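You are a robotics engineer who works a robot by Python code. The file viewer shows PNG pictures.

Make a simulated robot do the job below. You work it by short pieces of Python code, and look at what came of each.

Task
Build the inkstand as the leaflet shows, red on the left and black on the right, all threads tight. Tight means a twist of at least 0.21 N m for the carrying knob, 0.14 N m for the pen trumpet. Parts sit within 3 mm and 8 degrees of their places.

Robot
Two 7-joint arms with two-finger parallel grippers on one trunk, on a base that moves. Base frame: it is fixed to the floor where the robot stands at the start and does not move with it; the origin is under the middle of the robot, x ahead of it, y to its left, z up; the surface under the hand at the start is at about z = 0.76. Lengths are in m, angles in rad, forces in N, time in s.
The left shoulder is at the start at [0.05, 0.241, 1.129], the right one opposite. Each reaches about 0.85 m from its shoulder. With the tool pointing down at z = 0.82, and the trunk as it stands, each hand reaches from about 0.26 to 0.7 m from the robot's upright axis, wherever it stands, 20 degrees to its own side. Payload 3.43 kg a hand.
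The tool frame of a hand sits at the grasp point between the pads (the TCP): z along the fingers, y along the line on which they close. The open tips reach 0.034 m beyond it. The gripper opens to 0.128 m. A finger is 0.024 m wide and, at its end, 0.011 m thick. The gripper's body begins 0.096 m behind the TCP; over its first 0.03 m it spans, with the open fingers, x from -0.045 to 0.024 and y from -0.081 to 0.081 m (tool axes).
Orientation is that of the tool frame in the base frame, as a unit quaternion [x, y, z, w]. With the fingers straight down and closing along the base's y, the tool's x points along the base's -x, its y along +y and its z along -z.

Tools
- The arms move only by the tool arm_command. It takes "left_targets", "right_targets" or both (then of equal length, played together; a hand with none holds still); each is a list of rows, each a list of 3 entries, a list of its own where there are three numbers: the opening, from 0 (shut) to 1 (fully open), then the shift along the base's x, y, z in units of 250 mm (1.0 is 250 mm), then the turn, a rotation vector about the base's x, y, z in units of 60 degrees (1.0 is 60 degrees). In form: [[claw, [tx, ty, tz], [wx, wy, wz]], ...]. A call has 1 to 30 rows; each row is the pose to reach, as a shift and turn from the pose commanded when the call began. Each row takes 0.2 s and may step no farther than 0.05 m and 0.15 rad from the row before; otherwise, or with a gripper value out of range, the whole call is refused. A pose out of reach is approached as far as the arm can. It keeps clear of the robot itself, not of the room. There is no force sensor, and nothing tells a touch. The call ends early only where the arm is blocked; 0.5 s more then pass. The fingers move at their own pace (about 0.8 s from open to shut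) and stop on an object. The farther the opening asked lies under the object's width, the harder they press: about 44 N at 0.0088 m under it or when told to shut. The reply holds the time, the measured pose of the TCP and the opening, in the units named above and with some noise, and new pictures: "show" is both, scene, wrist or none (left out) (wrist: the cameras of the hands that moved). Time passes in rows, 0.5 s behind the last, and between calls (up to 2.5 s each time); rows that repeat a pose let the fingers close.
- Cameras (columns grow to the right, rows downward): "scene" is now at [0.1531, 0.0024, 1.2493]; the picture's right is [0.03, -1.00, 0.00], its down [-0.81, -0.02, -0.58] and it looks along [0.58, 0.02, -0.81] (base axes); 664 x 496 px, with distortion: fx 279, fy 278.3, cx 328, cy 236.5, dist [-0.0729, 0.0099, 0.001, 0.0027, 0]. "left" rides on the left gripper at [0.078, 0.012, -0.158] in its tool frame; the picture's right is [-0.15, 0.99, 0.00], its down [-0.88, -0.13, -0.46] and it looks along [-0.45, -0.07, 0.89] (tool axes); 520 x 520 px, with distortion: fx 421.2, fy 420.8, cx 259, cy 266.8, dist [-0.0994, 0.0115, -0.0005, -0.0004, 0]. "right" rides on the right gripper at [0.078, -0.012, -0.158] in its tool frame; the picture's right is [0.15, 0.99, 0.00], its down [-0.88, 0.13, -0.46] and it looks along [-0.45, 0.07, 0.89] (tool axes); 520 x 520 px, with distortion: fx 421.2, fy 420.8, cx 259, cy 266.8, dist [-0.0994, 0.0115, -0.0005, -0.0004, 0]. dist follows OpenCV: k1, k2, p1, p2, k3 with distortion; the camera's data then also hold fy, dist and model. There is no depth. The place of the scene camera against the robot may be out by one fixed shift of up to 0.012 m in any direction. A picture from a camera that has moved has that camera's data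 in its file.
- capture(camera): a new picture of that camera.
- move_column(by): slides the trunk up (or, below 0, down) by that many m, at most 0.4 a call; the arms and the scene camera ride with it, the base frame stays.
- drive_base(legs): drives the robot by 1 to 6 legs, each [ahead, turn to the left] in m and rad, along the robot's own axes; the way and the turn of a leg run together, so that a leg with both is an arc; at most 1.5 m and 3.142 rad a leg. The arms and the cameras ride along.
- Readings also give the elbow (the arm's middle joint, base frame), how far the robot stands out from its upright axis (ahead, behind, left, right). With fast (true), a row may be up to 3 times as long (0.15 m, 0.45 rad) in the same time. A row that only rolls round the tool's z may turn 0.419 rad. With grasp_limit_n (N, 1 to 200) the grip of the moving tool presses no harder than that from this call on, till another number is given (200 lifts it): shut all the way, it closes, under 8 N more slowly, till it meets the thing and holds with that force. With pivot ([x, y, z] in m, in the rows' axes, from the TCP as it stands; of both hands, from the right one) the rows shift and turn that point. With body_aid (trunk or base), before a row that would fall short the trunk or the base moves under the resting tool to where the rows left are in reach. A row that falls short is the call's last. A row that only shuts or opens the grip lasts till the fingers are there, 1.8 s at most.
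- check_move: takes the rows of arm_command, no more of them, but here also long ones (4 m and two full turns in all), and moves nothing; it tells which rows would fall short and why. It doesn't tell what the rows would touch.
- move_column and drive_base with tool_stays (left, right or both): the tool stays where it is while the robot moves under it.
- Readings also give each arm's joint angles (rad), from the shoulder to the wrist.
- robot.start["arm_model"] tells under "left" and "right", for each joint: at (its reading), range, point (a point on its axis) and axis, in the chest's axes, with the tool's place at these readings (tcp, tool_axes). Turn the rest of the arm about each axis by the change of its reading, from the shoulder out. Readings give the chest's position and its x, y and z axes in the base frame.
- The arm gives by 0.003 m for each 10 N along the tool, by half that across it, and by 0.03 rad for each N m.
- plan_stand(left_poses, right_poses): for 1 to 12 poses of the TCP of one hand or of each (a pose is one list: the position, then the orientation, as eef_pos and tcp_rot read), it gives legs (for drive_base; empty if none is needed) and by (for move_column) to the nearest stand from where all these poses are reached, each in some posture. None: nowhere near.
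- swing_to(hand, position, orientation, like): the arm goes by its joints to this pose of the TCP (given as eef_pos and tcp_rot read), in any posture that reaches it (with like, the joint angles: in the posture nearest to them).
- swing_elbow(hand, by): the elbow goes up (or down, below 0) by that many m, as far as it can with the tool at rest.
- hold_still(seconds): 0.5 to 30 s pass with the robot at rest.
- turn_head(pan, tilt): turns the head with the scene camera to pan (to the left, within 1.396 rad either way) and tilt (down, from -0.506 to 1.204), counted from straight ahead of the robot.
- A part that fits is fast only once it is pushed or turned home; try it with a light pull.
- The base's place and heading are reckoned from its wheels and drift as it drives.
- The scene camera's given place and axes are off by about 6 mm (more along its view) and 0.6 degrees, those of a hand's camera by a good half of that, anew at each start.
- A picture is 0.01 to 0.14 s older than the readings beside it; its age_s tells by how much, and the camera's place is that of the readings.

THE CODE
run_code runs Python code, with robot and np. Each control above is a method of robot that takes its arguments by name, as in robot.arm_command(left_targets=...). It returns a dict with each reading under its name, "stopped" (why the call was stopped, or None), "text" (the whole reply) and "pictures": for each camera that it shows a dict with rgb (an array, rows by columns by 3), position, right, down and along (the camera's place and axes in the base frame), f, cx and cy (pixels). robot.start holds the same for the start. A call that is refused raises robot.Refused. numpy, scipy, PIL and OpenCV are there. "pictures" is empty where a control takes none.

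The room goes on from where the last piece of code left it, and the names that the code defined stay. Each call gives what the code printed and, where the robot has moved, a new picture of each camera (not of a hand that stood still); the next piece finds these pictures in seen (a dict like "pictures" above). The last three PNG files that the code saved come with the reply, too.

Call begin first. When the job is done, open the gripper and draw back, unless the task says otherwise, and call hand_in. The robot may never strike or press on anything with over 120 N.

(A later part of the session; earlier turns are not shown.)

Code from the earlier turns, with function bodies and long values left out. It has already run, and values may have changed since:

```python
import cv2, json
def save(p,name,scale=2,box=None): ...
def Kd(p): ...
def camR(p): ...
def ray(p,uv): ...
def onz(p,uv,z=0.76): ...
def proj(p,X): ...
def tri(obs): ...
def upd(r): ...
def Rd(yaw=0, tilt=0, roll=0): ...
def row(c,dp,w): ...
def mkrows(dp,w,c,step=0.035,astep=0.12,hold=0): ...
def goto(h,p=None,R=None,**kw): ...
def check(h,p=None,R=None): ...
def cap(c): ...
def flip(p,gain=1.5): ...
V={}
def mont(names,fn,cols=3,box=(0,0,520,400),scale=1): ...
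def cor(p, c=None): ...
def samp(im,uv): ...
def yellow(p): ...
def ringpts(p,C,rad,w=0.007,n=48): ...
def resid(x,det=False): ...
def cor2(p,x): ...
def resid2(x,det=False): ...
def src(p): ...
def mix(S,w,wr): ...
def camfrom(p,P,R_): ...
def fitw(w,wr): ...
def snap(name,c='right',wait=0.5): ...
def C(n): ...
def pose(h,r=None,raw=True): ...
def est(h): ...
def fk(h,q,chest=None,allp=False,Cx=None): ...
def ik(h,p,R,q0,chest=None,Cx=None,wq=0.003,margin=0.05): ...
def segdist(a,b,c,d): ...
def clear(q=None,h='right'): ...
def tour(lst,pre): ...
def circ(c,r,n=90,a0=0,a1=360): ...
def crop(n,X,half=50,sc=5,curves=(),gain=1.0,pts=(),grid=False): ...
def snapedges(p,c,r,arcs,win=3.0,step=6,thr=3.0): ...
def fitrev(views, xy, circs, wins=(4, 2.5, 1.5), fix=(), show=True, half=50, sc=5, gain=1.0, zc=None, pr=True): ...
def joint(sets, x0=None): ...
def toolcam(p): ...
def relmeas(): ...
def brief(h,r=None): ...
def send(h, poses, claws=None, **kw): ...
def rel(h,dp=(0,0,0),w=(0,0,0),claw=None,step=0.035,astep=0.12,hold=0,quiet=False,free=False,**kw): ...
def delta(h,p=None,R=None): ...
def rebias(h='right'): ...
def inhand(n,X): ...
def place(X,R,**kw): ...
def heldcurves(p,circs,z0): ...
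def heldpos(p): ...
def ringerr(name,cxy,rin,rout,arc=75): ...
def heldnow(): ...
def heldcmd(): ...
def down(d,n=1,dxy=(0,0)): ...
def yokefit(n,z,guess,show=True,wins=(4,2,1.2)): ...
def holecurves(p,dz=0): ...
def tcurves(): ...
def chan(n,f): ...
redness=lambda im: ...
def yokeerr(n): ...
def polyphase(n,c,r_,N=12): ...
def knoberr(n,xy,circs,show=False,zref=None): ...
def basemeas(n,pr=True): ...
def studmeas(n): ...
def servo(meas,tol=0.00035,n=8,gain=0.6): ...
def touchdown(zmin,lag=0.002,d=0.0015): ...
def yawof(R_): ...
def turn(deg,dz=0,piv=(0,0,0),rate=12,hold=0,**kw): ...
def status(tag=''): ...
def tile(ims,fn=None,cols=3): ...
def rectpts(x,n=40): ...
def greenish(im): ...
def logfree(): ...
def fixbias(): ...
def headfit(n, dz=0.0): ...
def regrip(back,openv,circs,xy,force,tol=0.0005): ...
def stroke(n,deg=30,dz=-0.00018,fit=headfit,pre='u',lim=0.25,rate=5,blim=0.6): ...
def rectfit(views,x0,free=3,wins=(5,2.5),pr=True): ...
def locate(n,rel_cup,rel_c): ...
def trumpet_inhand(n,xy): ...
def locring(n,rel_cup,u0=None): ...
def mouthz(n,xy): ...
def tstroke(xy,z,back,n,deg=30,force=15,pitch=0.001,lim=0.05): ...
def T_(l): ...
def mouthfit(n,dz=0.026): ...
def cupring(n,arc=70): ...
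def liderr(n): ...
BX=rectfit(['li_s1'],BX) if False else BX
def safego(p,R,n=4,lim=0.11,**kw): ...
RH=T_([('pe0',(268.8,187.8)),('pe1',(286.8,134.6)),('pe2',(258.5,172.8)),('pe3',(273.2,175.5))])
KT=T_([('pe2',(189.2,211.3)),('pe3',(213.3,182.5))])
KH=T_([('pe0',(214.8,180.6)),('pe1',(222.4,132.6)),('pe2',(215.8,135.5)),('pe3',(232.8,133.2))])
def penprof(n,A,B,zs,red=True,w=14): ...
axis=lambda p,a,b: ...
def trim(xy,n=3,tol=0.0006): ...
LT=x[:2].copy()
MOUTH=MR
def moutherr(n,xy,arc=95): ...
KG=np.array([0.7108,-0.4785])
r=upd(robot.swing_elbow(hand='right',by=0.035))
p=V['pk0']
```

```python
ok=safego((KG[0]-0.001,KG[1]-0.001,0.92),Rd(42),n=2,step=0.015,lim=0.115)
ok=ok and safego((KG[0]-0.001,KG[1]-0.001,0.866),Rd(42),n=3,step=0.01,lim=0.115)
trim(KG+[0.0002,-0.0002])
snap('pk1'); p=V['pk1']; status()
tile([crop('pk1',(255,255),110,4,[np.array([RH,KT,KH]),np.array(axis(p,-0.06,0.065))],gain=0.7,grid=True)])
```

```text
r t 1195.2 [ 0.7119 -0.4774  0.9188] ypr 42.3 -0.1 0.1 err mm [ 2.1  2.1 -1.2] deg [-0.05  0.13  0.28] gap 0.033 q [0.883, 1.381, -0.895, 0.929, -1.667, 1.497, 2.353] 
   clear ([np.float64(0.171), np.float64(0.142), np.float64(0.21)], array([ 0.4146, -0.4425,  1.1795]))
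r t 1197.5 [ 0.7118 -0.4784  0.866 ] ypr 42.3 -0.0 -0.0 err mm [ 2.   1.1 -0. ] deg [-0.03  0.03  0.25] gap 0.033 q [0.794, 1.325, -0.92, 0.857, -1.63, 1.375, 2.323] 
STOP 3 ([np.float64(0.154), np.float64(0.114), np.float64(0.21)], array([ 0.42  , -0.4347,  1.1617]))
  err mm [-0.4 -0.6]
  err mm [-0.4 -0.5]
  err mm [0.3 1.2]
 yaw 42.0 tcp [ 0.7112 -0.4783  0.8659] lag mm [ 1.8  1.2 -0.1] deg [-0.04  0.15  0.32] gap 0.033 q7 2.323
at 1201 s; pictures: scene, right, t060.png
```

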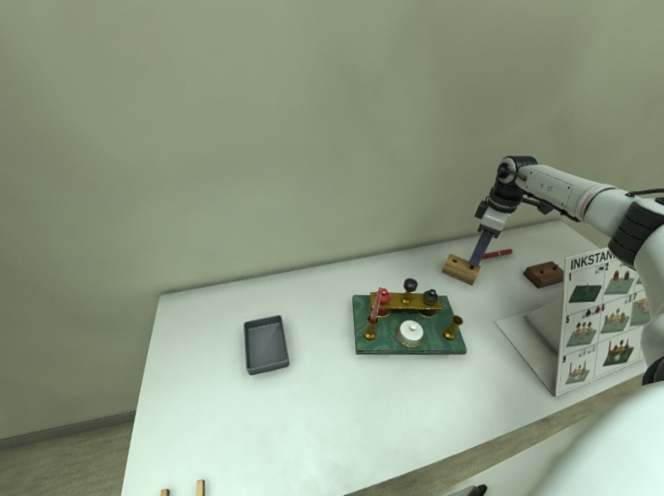

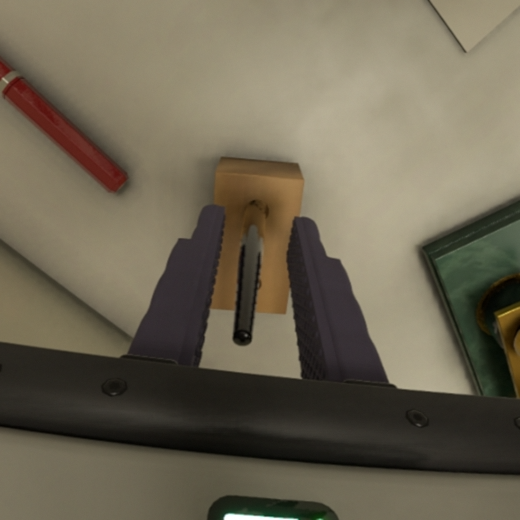

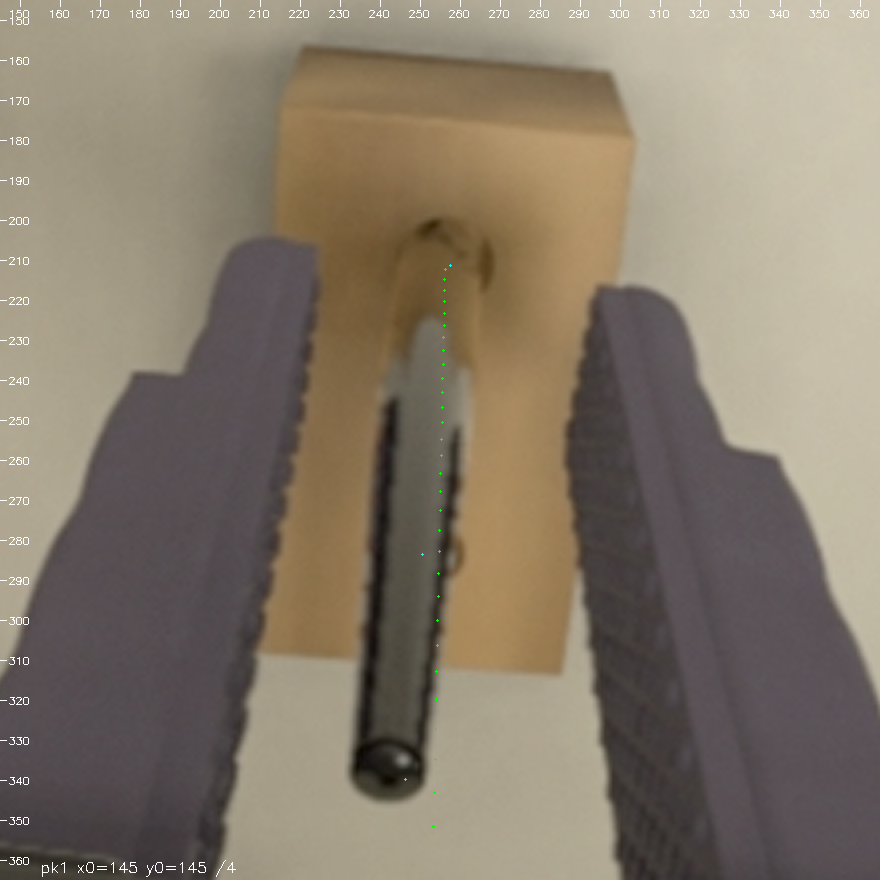

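```python
rel('right',claw=0.0,hold=3,grasp_limit_n=12)
snap('pk2'); status()
rel('right',(0,0,0.015),step=0.004)
rel('right',(0,0,0.035),step=0.006); snap('pk4')
rel('right',(0,0,0.09),step=0.02); snap('pk5'); print(clear())
snap('pk5s','scene')
tile([crop(n,(255,235),130,2,[np.array([RH,KH]),np.array(axis(V[n],-0.055,0.10))],gain=0.7) for n in ('pk2','pk4','pk5')],cols=3)
tile([crop(V['pk5s'],(485,225),50,7,gain=0.8)])
```

```text
r t 1203.4 [ 0.7115 -0.4783  0.8659] ypr 42.3 -0.1 0.0 err mm [ 2.1  1.1 -0.1] deg [-0.05  0.08  0.32] gap 0.0108 q [0.792, 1.325, -0.92, 0.859, -1.63, 1.375, 2.323] 
 yaw 42.0 tcp [ 0.7115 -0.4784  0.8659] lag mm [ 2.1  1.1 -0.1] deg [-0.05  0.08  0.32] gap 0.0108 q7 2.323
r t 1205.0 [ 0.7109 -0.4777  0.8806] ypr 42.3 -0.1 0.0 err mm [ 1.4  1.8 -0.4] deg [-0.03  0.06  0.34] gap 0.0108 q [0.81, 1.347, -0.913, 0.89, -1.635, 1.405, 2.337] 
r t 1206.7 [ 0.7115 -0.4791  0.9154] ypr 42.3 -0.1 0.0 err mm [ 2.   0.3 -0.6] deg [-0.04  0.11  0.3 ] gap 0.0108 q [0.869, 1.379, -0.89, 0.923, -1.663, 1.489, 2.347] 
r t 1208.6 [ 0.7095 -0.4781  1.0058] ypr 42.4 -0.0 0.1 err mm [ 0.1  1.3 -0.2] deg [0.02 0.07 0.39] gap 0.0108 q [1.066, 1.405, -0.813, 0.967, -1.785, 1.737, 2.354] 
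([np.float64(0.187), np.float64(0.178), np.float64(0.208)], array([ 0.4144, -0.4446,  1.1971]))
at 1210 s; pictures: scene, right, t061.png, t062.png
```

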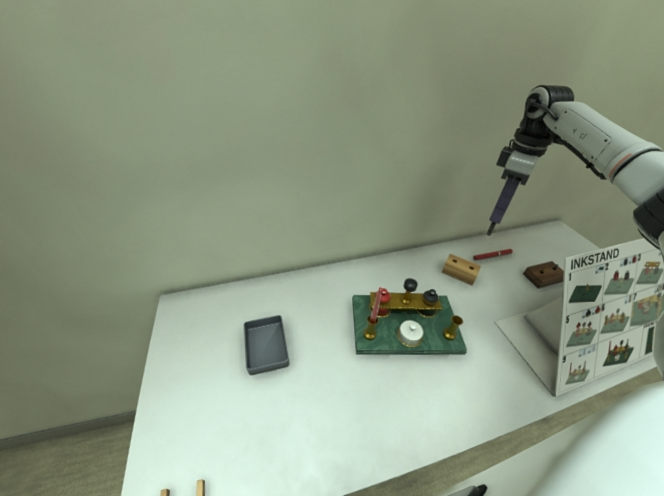

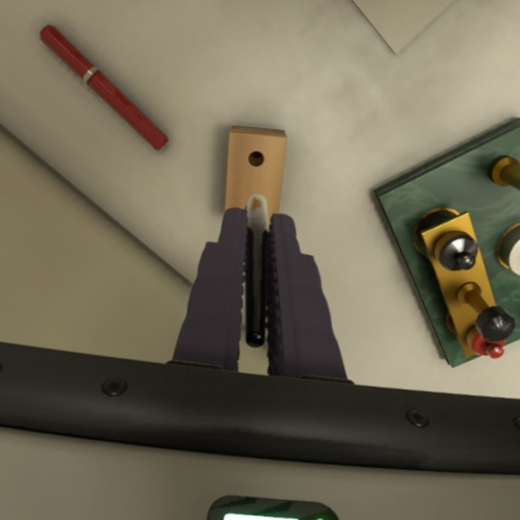

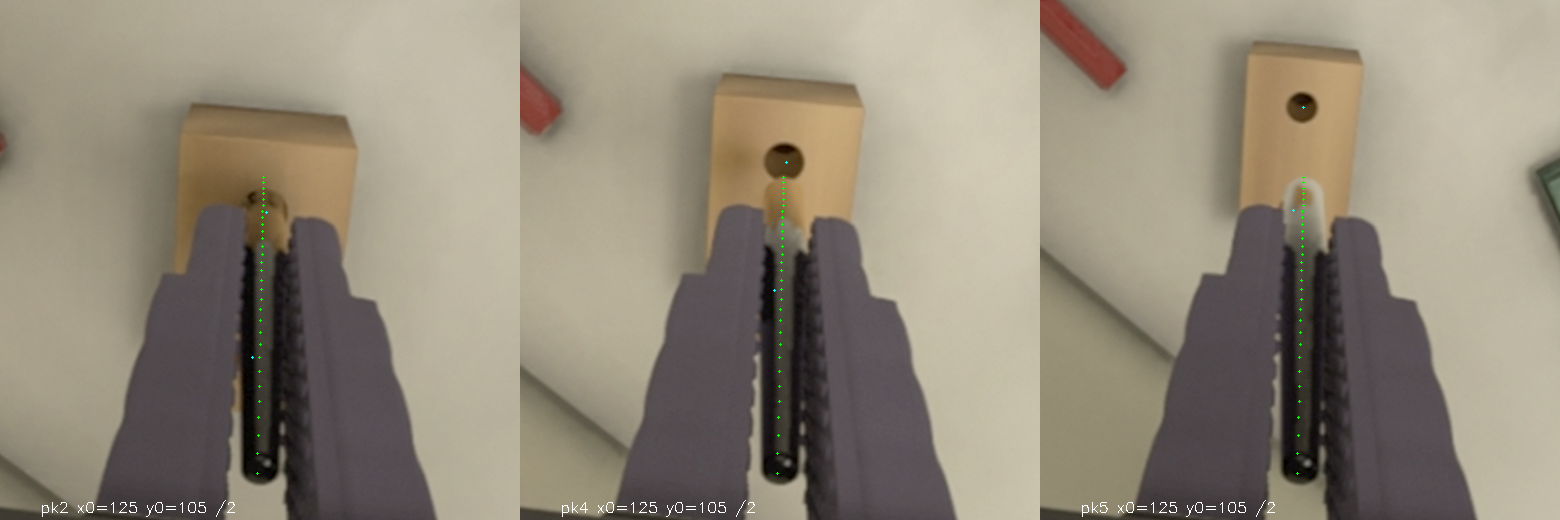

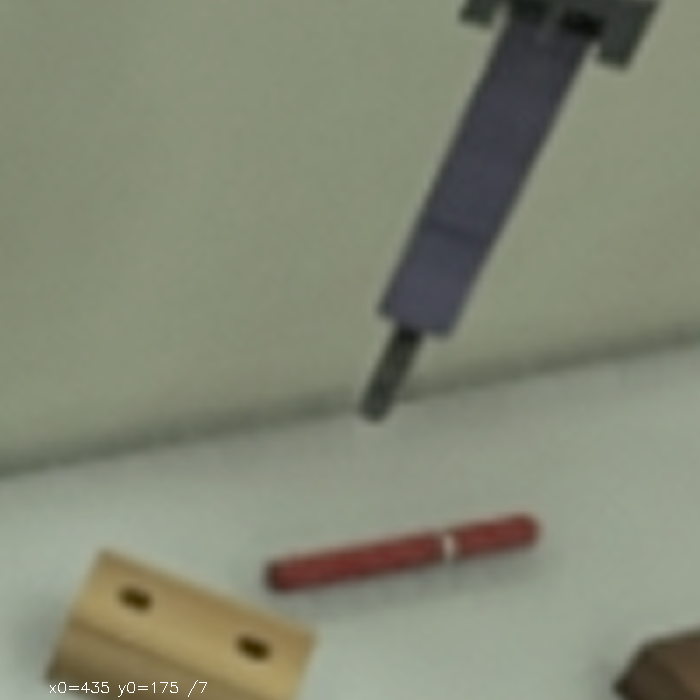

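```python
RTX=np.array([0.5367,-0.321])
ok=safego((0.63,-0.35,1.02),Rd(130),n=3)
turn(130,rate=12); status()
check('right',(RTX[0],RTX[1],0.99),Rd(-100))
ok=ok and safego((RTX[0],RTX[1],0.99),Rd(-100),n=3)
snap('pk6'); snap('pk6s','scene'); p=V['pk6']; status()
a,t=moutherr('pk6',RTX,arc=150); print(a,t)
tile([crop('pk6',(t[0],t[1],0.844),50,7,[circ((t[0],t[1],0.844),MOUTH[0],50),circ((t[0],t[1],0.844),MOUTH[1],50),np.array(axis(p,0.03,0.146))],gain=0.6),crop(V['pk6s'],p['P']+[0,0,-0.09],50,7,[],gain=0.8)])
```

```text
r t 1213.7 [ 0.6317 -0.3466  1.0185] ypr 130.3 0.0 0.1 err mm [ 1.7  3.4 -1.5] deg [-0.07  0.09  0.35] gap 0.0108 q [0.915, 1.639, -0.838, 1.698, -1.52, 1.646, 1.382] 
   clear ([np.float64(0.243), np.float64(0.214), np.float64(0.173)], array([ 0.3624, -0.4767,  1.2312]))
 yaw -100.0 tcp [ 0.6323 -0.3478  1.0201] lag mm [2.3 2.2 0.1] deg [-0.06  0.15  0.16] gap 0.0108 q7 -0.887
every row is in reach
r t 1218.4 [ 0.5363 -0.3193  0.9901] ypr -99.9 0.2 0.2 err mm [-0.4  1.7  0.1] deg [-0.26 -0.18  0.11] gap 0.0108 q [0.932, 1.913, -1.044, 2.131, -1.449, 1.395, -0.695] 
   clear ([np.float64(0.317), np.float64(0.23), np.float64(0.143)], array([ 0.2962, -0.4932,  1.2759]))
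 yaw -100.0 tcp [ 0.5364 -0.3185  0.9903] lag mm [-0.3  2.5  0.3] deg [-0.09 -0.05  0.13] gap 0.0108 q7 -0.698
[ 0.5363 -0.3183  0.844 ] [ 0.5367 -0.3199]
at 1219 s; pictures: scene, right, t063.png
```

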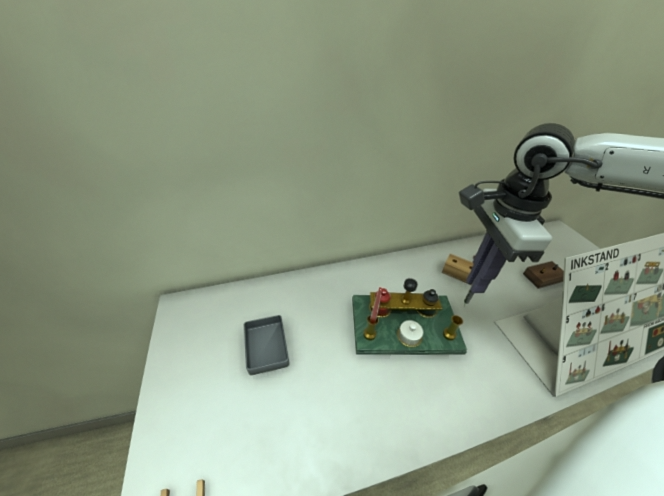

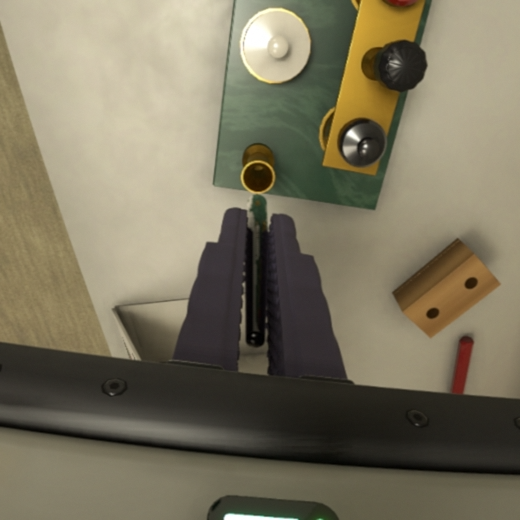

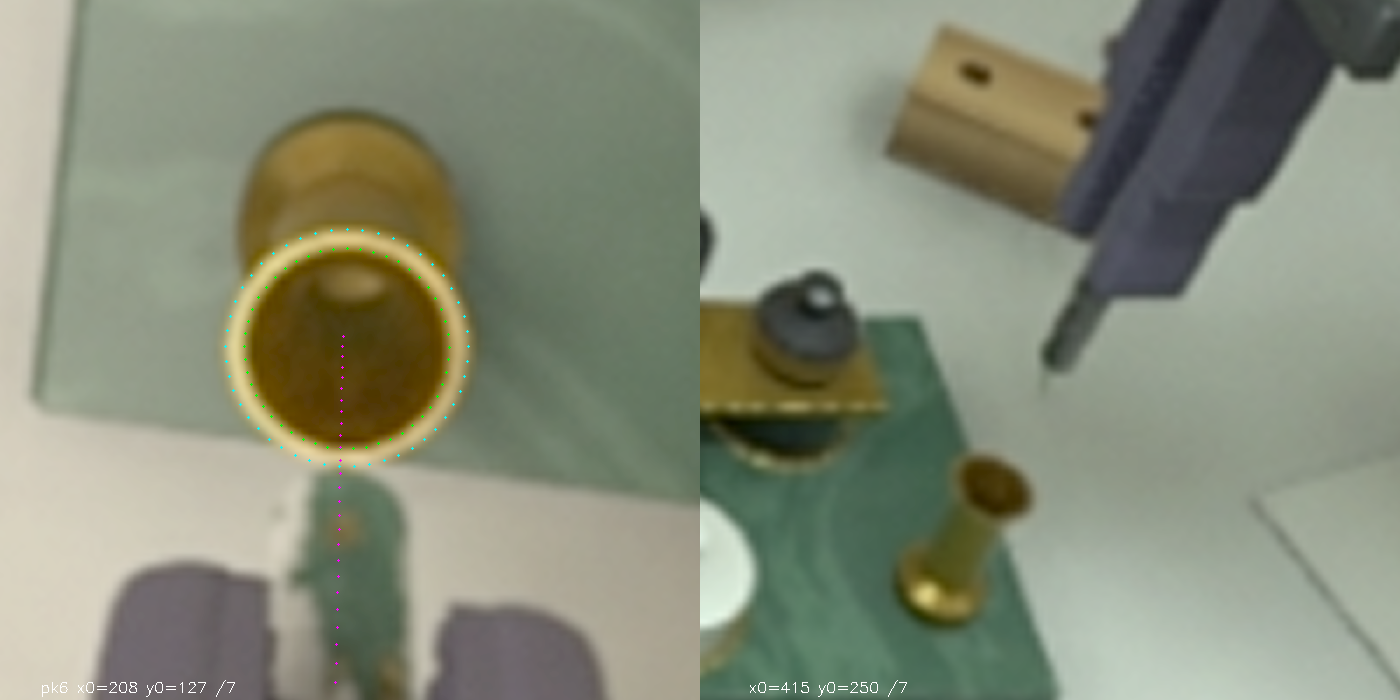

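```python
RTX=t.copy(); NO=0.001*np.array([np.cos(np.radians(80)),np.sin(np.radians(80))])
def kerr(n):
    a,t=moutherr(n,RTX,arc=90); return a+np.r_[NO,0],t
e=RTX-a[:2]-NO
rel('right',(e[0]*0.8,e[1]*0.8,-0.035),step=0.01); print(clear())
servo(kerr,tol=0.0006,n=5)
snap('pk7s','scene'); p=V['tmp']; t=kerr('tmp')[1]
tile([crop('tmp',(t[0],t[1],0.844),50,7,[circ((t[0],t[1],0.844),MOUTH[0],50),circ((t[0],t[1],0.844),MOUTH[1],50),np.array(axis(p,0.03,0.11))],gain=0.6),crop(V['pk7s'],p['P']+[0,0,-0.09],50,7,[],gain=0.8)])
```

```text
r t 1220.6 [ 0.5402 -0.3205  0.9537] ypr -100.0 0.1 0.1 err mm [ 3.3  2.6 -1.3] deg [-0.08 -0.06  0.03] gap 0.0108 q [0.885, 1.881, -1.122, 2.108, -1.51, 1.29, -0.693] 
([np.float64(0.308), np.float64(0.203), np.float64(0.142)], array([ 0.3064, -0.4917,  1.2713]))
  held [ 0.5399 -0.3201  0.844 ] target [ 0.5373 -0.3203] err mm [-2.64 -0.2 ]
  held [ 0.5377 -0.3203  0.844 ] target [ 0.5366 -0.3207] err mm [-1.09 -0.41]
  held [ 0.5365 -0.3193  0.844 ] target [ 0.5364 -0.3198] err mm [-0.1  -0.47]
at 1224 s; pictures: scene, right, t064.png
```

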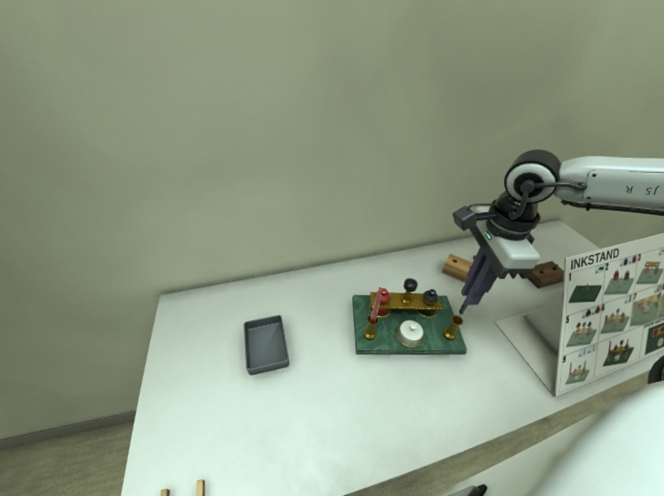

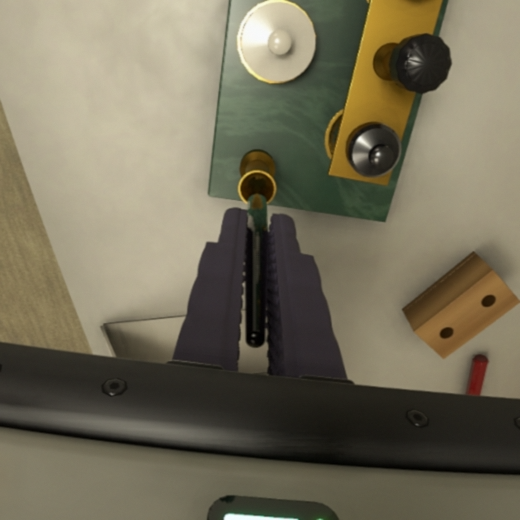

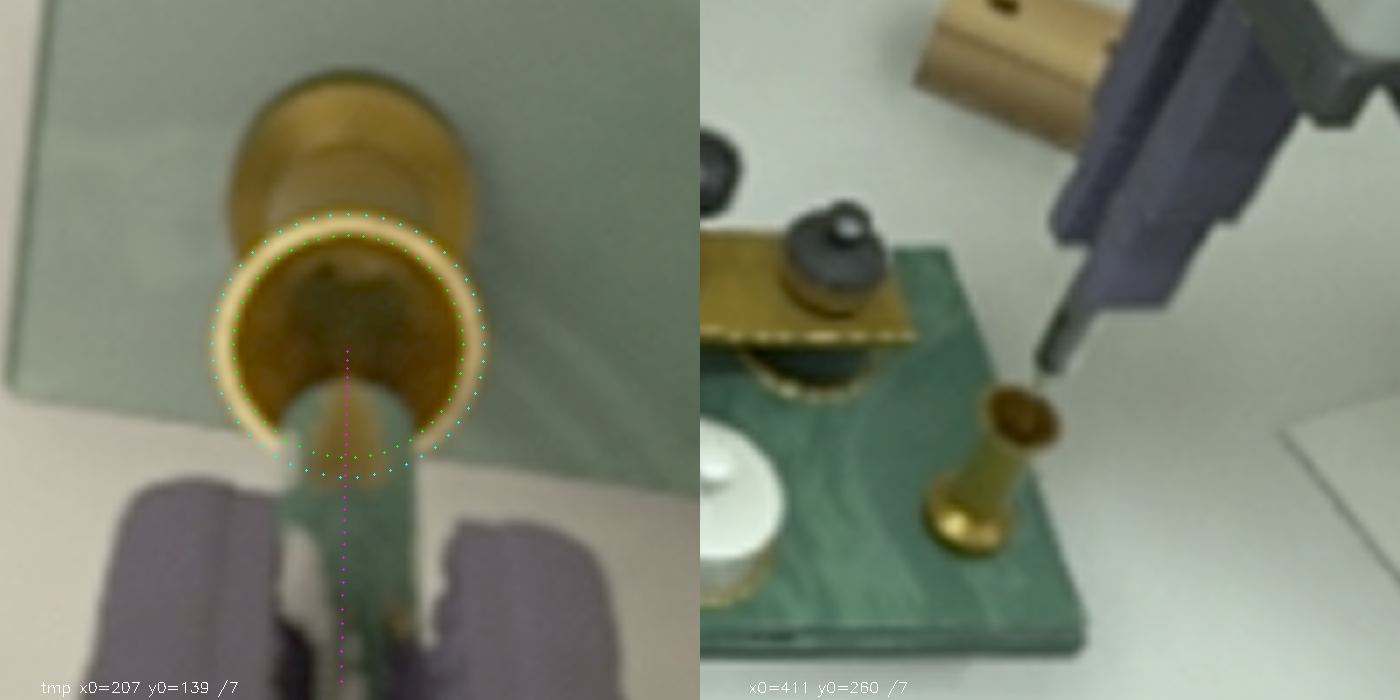

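```python
OFF=np.array([0.001,0,0.0987])
rel('right',(0,-0.0003,-0.012),step=0.004,quiet=True)
hit=touchdown(0.805,lag=0.0014,d=0.003)
snap('pk8'); print(kerr('pk8'),clear())
if not hit: hit=touchdown(0.788,lag=0.0012,d=0.0015)
print(hit); snap('pk9'); print(kerr('pk9'),clear()); status()
tile([crop(n,(256,270),100,3,[np.array(axis(V[n],-0.055,0.097))],gain=0.6) for n in ('pk8','pk9')])
```

```text
held [ 0.5374 -0.321   0.8405] cmd [ 0.5348 -0.3227  0.8413] lag mm [ 2.6  1.7 -0.8] gap 0.0108
  held [ 0.5372 -0.3212  0.8379] cmd [ 0.5348 -0.3227  0.8383] lag mm [ 2.4  1.5 -0.4] gap 0.0108
  held [ 0.5378 -0.3198  0.8334] cmd [ 0.5348 -0.3227  0.8353] lag mm [ 3.   3.  -1.9] gap 0.0108
  held [ 0.5367 -0.3208  0.8322] cmd [ 0.5348 -0.3227  0.8323] lag mm [ 1.9  2.  -0.1] gap 0.0108
  held [ 0.5372 -0.3205  0.8289] cmd [ 0.5348 -0.3227  0.8293] lag mm [ 2.4  2.2 -0.4] gap 0.0108
  held [ 0.537  -0.3208  0.8248] cmd [ 0.5348 -0.3227  0.8263] lag mm [ 2.2  1.9 -1.5] gap 0.0108
  held [ 0.5372 -0.3205  0.8218] cmd [ 0.5348 -0.3227  0.8233] lag mm [ 2.4  2.2 -1.5] gap 0.0108
  held [ 0.5369 -0.3203  0.8187] cmd [ 0.5348 -0.3227  0.8203] lag mm [ 2.   2.4 -1.6] gap 0.0108
  held [ 0.5371 -0.32    0.8163] cmd [ 0.5348 -0.3227  0.8173] lag mm [ 2.3  2.7 -1. ] gap 0.0108
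  held [ 0.5372 -0.3198  0.8131] cmd [ 0.5348 -0.3227  0.8143] lag mm [ 2.4  2.9 -1.2] gap 0.0108
  held [ 0.5369 -0.3201  0.8102] cmd [ 0.5348 -0.3227  0.8113] lag mm [ 2.1  2.6 -1.1] gap 0.0108
  held [ 0.5375 -0.3202  0.8079] cmd [ 0.5348 -0.3227  0.8083] lag mm [ 2.7  2.5 -0.4] gap 0.0108
  held [ 0.5371 -0.3205  0.804 ] cmd [ 0.5348 -0.3227  0.8053] lag mm [ 2.3  2.2 -1.3] gap 0.0108
  held [ 0.537  -0.3207  0.8017] cmd [ 0.5348 -0.3227  0.8023] lag mm [ 2.2  2.1 -0.6] gap 0.0108
(array([ 0.5368, -0.3207,  0.844 ]), array([ 0.537 , -0.3205])) ([np.float64(0.293), np.float64(0.166), np.float64(0.141)], array([ 0.3218, -0.4887,  1.2626]))
  held [ 0.5366 -0.3203  0.8003] cmd [ 0.5348 -0.3227  0.8008] lag mm [ 1.8  2.5 -0.5] gap 0.0108
  held [ 0.5379 -0.3201  0.7987] cmd [ 0.5348 -0.3227  0.7993] lag mm [ 3.1  2.6 -0.6] gap 0.0108
  held [ 0.5374 -0.3204  0.7965] cmd [ 0.5348 -0.3227  0.7978] lag mm [ 2.6  2.3 -1.3] gap 0.0108
  held [ 0.5374 -0.3205  0.7967] cmd [ 0.5348 -0.3227  0.7963] lag mm [2.6 2.2 0.4] gap 0.0108
  held [ 0.5371 -0.3209  0.7972] cmd [ 0.5348 -0.3227  0.7948] lag mm [2.3 1.8 2.4] gap 0.011
True
(array([ 0.5368, -0.3208,  0.844 ]), array([ 0.5367, -0.3208])) ([np.float64(0.292), np.float64(0.163), np.float64(0.14)], array([ 0.3233, -0.4892,  1.2621]))
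 yaw -100.0 tcp [ 0.5365 -0.322   0.8957] lag mm [1.8 1.7 2.2] deg [-0.18 -0.    0.02] gap 0.011 q7 -0.654
at 1237 s; pictures: scene, right, t065.png
```

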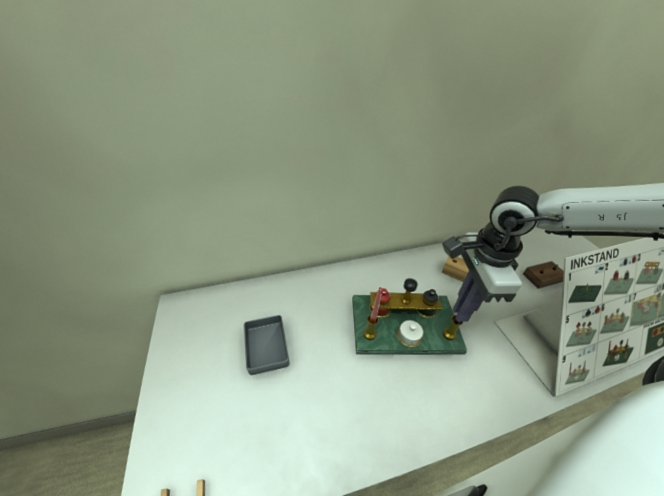

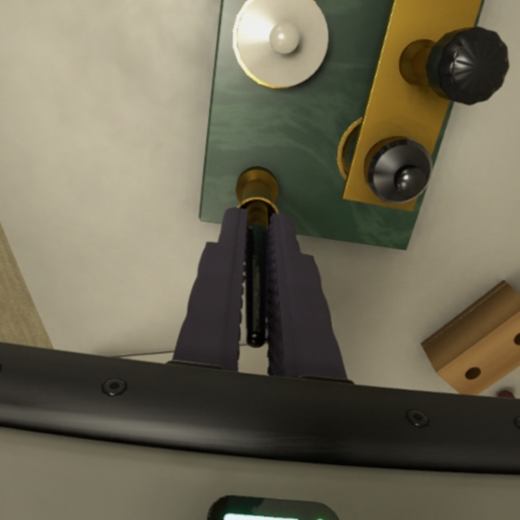

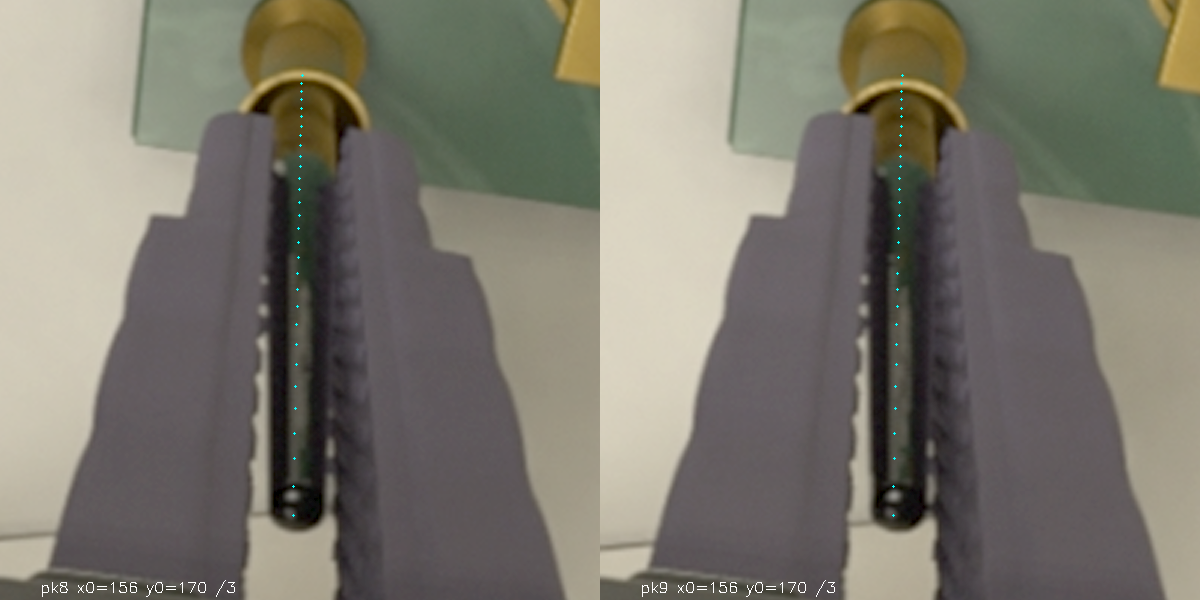

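```python
rel('right',(0,0,0.0017),quiet=True)
rel('right',claw=0.3,hold=4); snap('pk10')
rel('right',(0,0,0.06),step=0.012,quiet=True); snap('pk11')
rel('right',(0,0,0.085),step=0.02); snap('pk12'); print(clear())
mont(['pk10','pk11','pk12'],'m.png')
for p_,R_ in [((0.60,-0.23,1.04),Rd(-100)),((0.60,-0.05,1.04),Rd(-100,10)),((0.60,0.0,0.93),Rd(-100,45)),((0.60,0.0,0.86),Rd(-100,58)),((0.44,-0.03,0.88),Rd(-55,50))]:
    check('right',p_,R_)
```

```text
r t 1239.3 [ 0.5364 -0.3218  0.8951] ypr -99.9 0.2 0.1 err mm [ 1.7  1.9 -0.1] deg [-0.2  -0.11  0.08] gap 0.0389 q [0.799, 1.819, -1.232, 2.08, -1.625, 1.124, -0.653] 
r t 1243.2 [ 0.5355 -0.3205  1.0407] ypr -99.9 0.2 0.1 err mm [0.9 3.2 0.5] deg [-0.2  -0.11  0.1 ] gap 0.0389 q [0.969, 1.93, -0.908, 2.107, -1.356, 1.546, -0.717] 
([np.float64(0.323), np.float64(0.263), np.float64(0.141)], array([ 0.2898, -0.4934,  1.2795]))
every row is in reach
every row is in reach
every row is in reach
right hand would fall short: row 8 (row 8: joint 6 at its end (1 is at the shoulder); short by 0.003 m and 0.0 rad; the last pose is in reach with the trunk moved by -0.05 m; with body_aid the robot looks for a place from which the rows are in reach)
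every row is in reach
at 1244 s; pictures: scene, right, m.png
```

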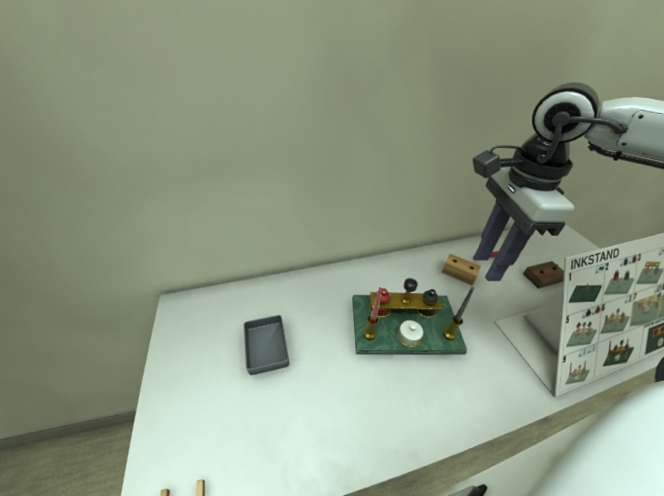

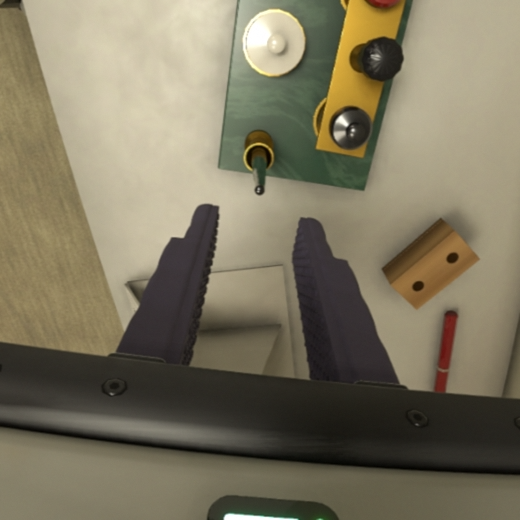

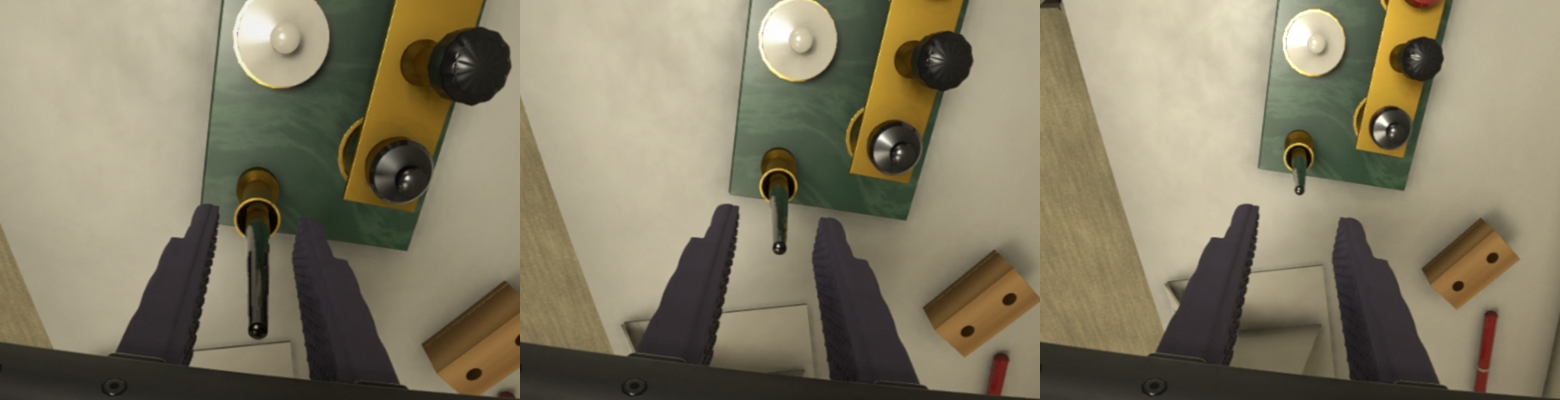

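```python
vs=[]
for i,(p_,R_) in enumerate([((0.595,-0.24,1.05),Rd(-100)),((0.58,-0.04,1.05),Rd(-100,15)),((0.58,0.0,0.93),Rd(-100,45)),((0.46,-0.03,0.90),Rd(-55,48))]):
    check('right',p_,R_)
    if not safego(p_,R_,n=3,claw=1.0): break
    snap('fi%d'%i); vs.append('fi%d'%i)
ims=[np.ascontiguousarray(V[n]['rgb'][:400][::-1,::-1]) for n in vs]
tile([cv2.resize(i,None,fx=1.5,fy=1.5,interpolation=cv2.INTER_CUBIC) for i in ims],cols=2)
```

```text
every row is in reach
r t 1246.1 [ 0.5971 -0.2385  1.051 ] ypr -99.9 0.1 -0.0 err mm [2.1 1.5 1. ] deg [-0.11  0.03  0.09] gap 0.1279 q [0.969, 1.443, -0.686, 1.936, -1.536, 1.866, -0.494] 
   clear ([np.float64(0.193), np.float64(0.193), np.float64(0.241)], array([ 0.4045, -0.4507,  1.1994]))
every row is in reach
r t 1249.2 [ 0.5822 -0.0377  1.0513] ypr -99.7 15.0 0.2 err mm [2.2 2.3 1.3] deg [-0.06 -0.21  0.34] gap 0.1279 q [1.567, 0.724, -1.37, 1.716, -1.539, 2.03, 0.033] 
   clear ([np.float64(0.271), np.float64(0.271), np.float64(0.428)], array([ 0.5315, -0.2652,  1.2195]))
every row is in reach
r t 1252.0 [0.5803 0.001  0.9295] ypr -99.4 45.2 -0.6 err mm [ 0.3  1.  -0.5] deg [-0.1   0.46  0.16] gap 0.1279 q [1.503, 0.204, -1.887, 1.103, -1.527, 2.033, -0.073] 
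   clear ([np.float64(0.369), np.float64(0.385), np.float64(0.475)], array([ 0.5229, -0.1063,  1.1899]))
every row is in reach
r t 1255.5 [ 0.4606 -0.0276  0.9001] ypr -54.7 47.8 0.1 err mm [0.6 2.4 0.1] deg [0.23 0.09 0.38] gap 0.1279 q [1.564, 0.157, -2.108, 1.96, -1.712, 1.909, 0.106] 
   clear ([np.float64(0.38), np.float64(0.403), np.float64(0.438)], array([ 0.5195, -0.0936,  1.2049]))
at 1256 s; pictures: scene, right, t066.png
```

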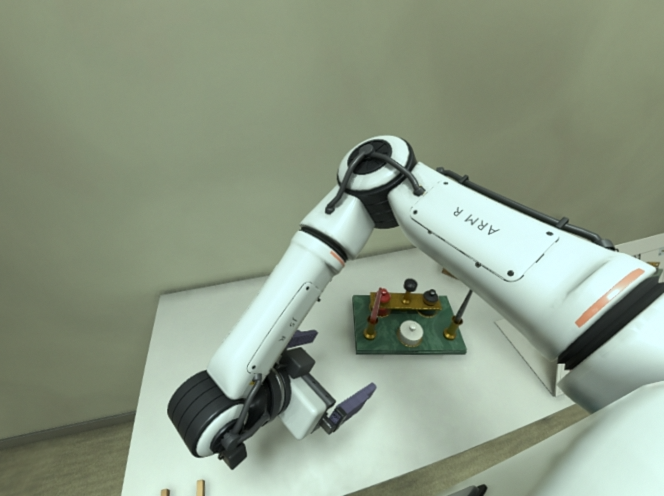

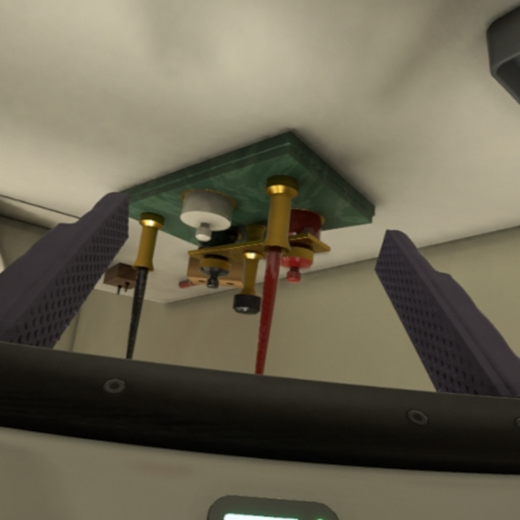

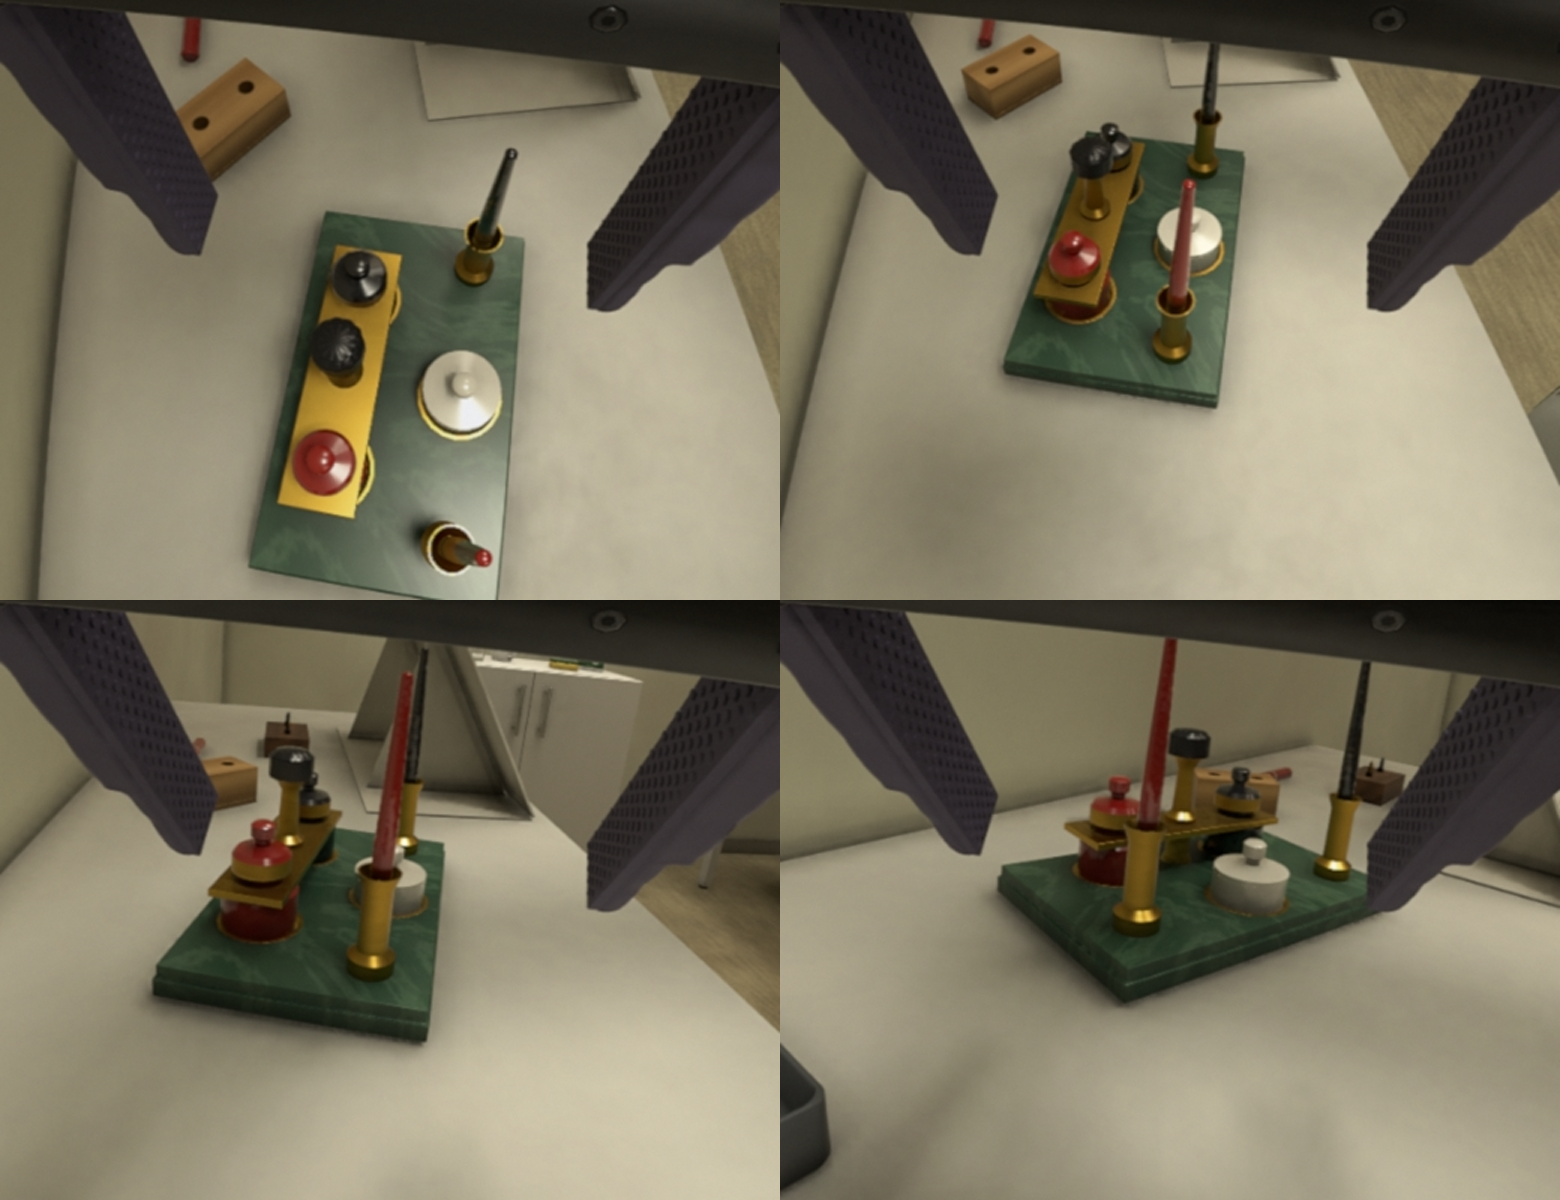

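```python
def up(n,X,half,sc,gain=0.7):
    return np.ascontiguousarray(crop(n,X,half,sc,gain=gain)[::-1,::-1])
tile([up('fi3',(0.585,-0.215,0.825),130,6)])
tile([up('fi2',(0.60,-0.17,0.825),110,6)])
f=lambda x,y,ox=0,oy=0:(519-(x-ox)/1.5,399-(y-oy)/1.5)
rt=T_([('fi0',f(484,558)),('fi1',f(1188,186,780)),('fi2',f(408,675,0,600))])
kt=T_([('fi0',f(511,154)),('fi2',f(425,650,0,600))])
for nm,tp,xy in (('red',rt,LT),('black',kt,RTX)):
    d=tp[:2]-xy; print(nm,'top z %.4f'%tp[2],'lean deg %.1f'%np.degrees(np.linalg.norm(d)/(tp[2]-0.80)))
rectfit(['fi0','fi1'],BX)
```

```text
[ 0.5671 -0.1404  0.95  ] [array([-0.1, -0.2]), array([-1.1,  0.1]), array([1.3, 0. ])]
[ 0.5366 -0.3163  0.949 ] [array([-0.4,  0. ]), array([ 0.3, -0. ])]
red top z 0.9500 lean deg 1.5
black top z 0.9490 lean deg 1.4
base c [ 0.5921 -0.2369] ang -10.41  mad 0.26 n 160
at 1256 s; pictures: t067.png, t068.png
```

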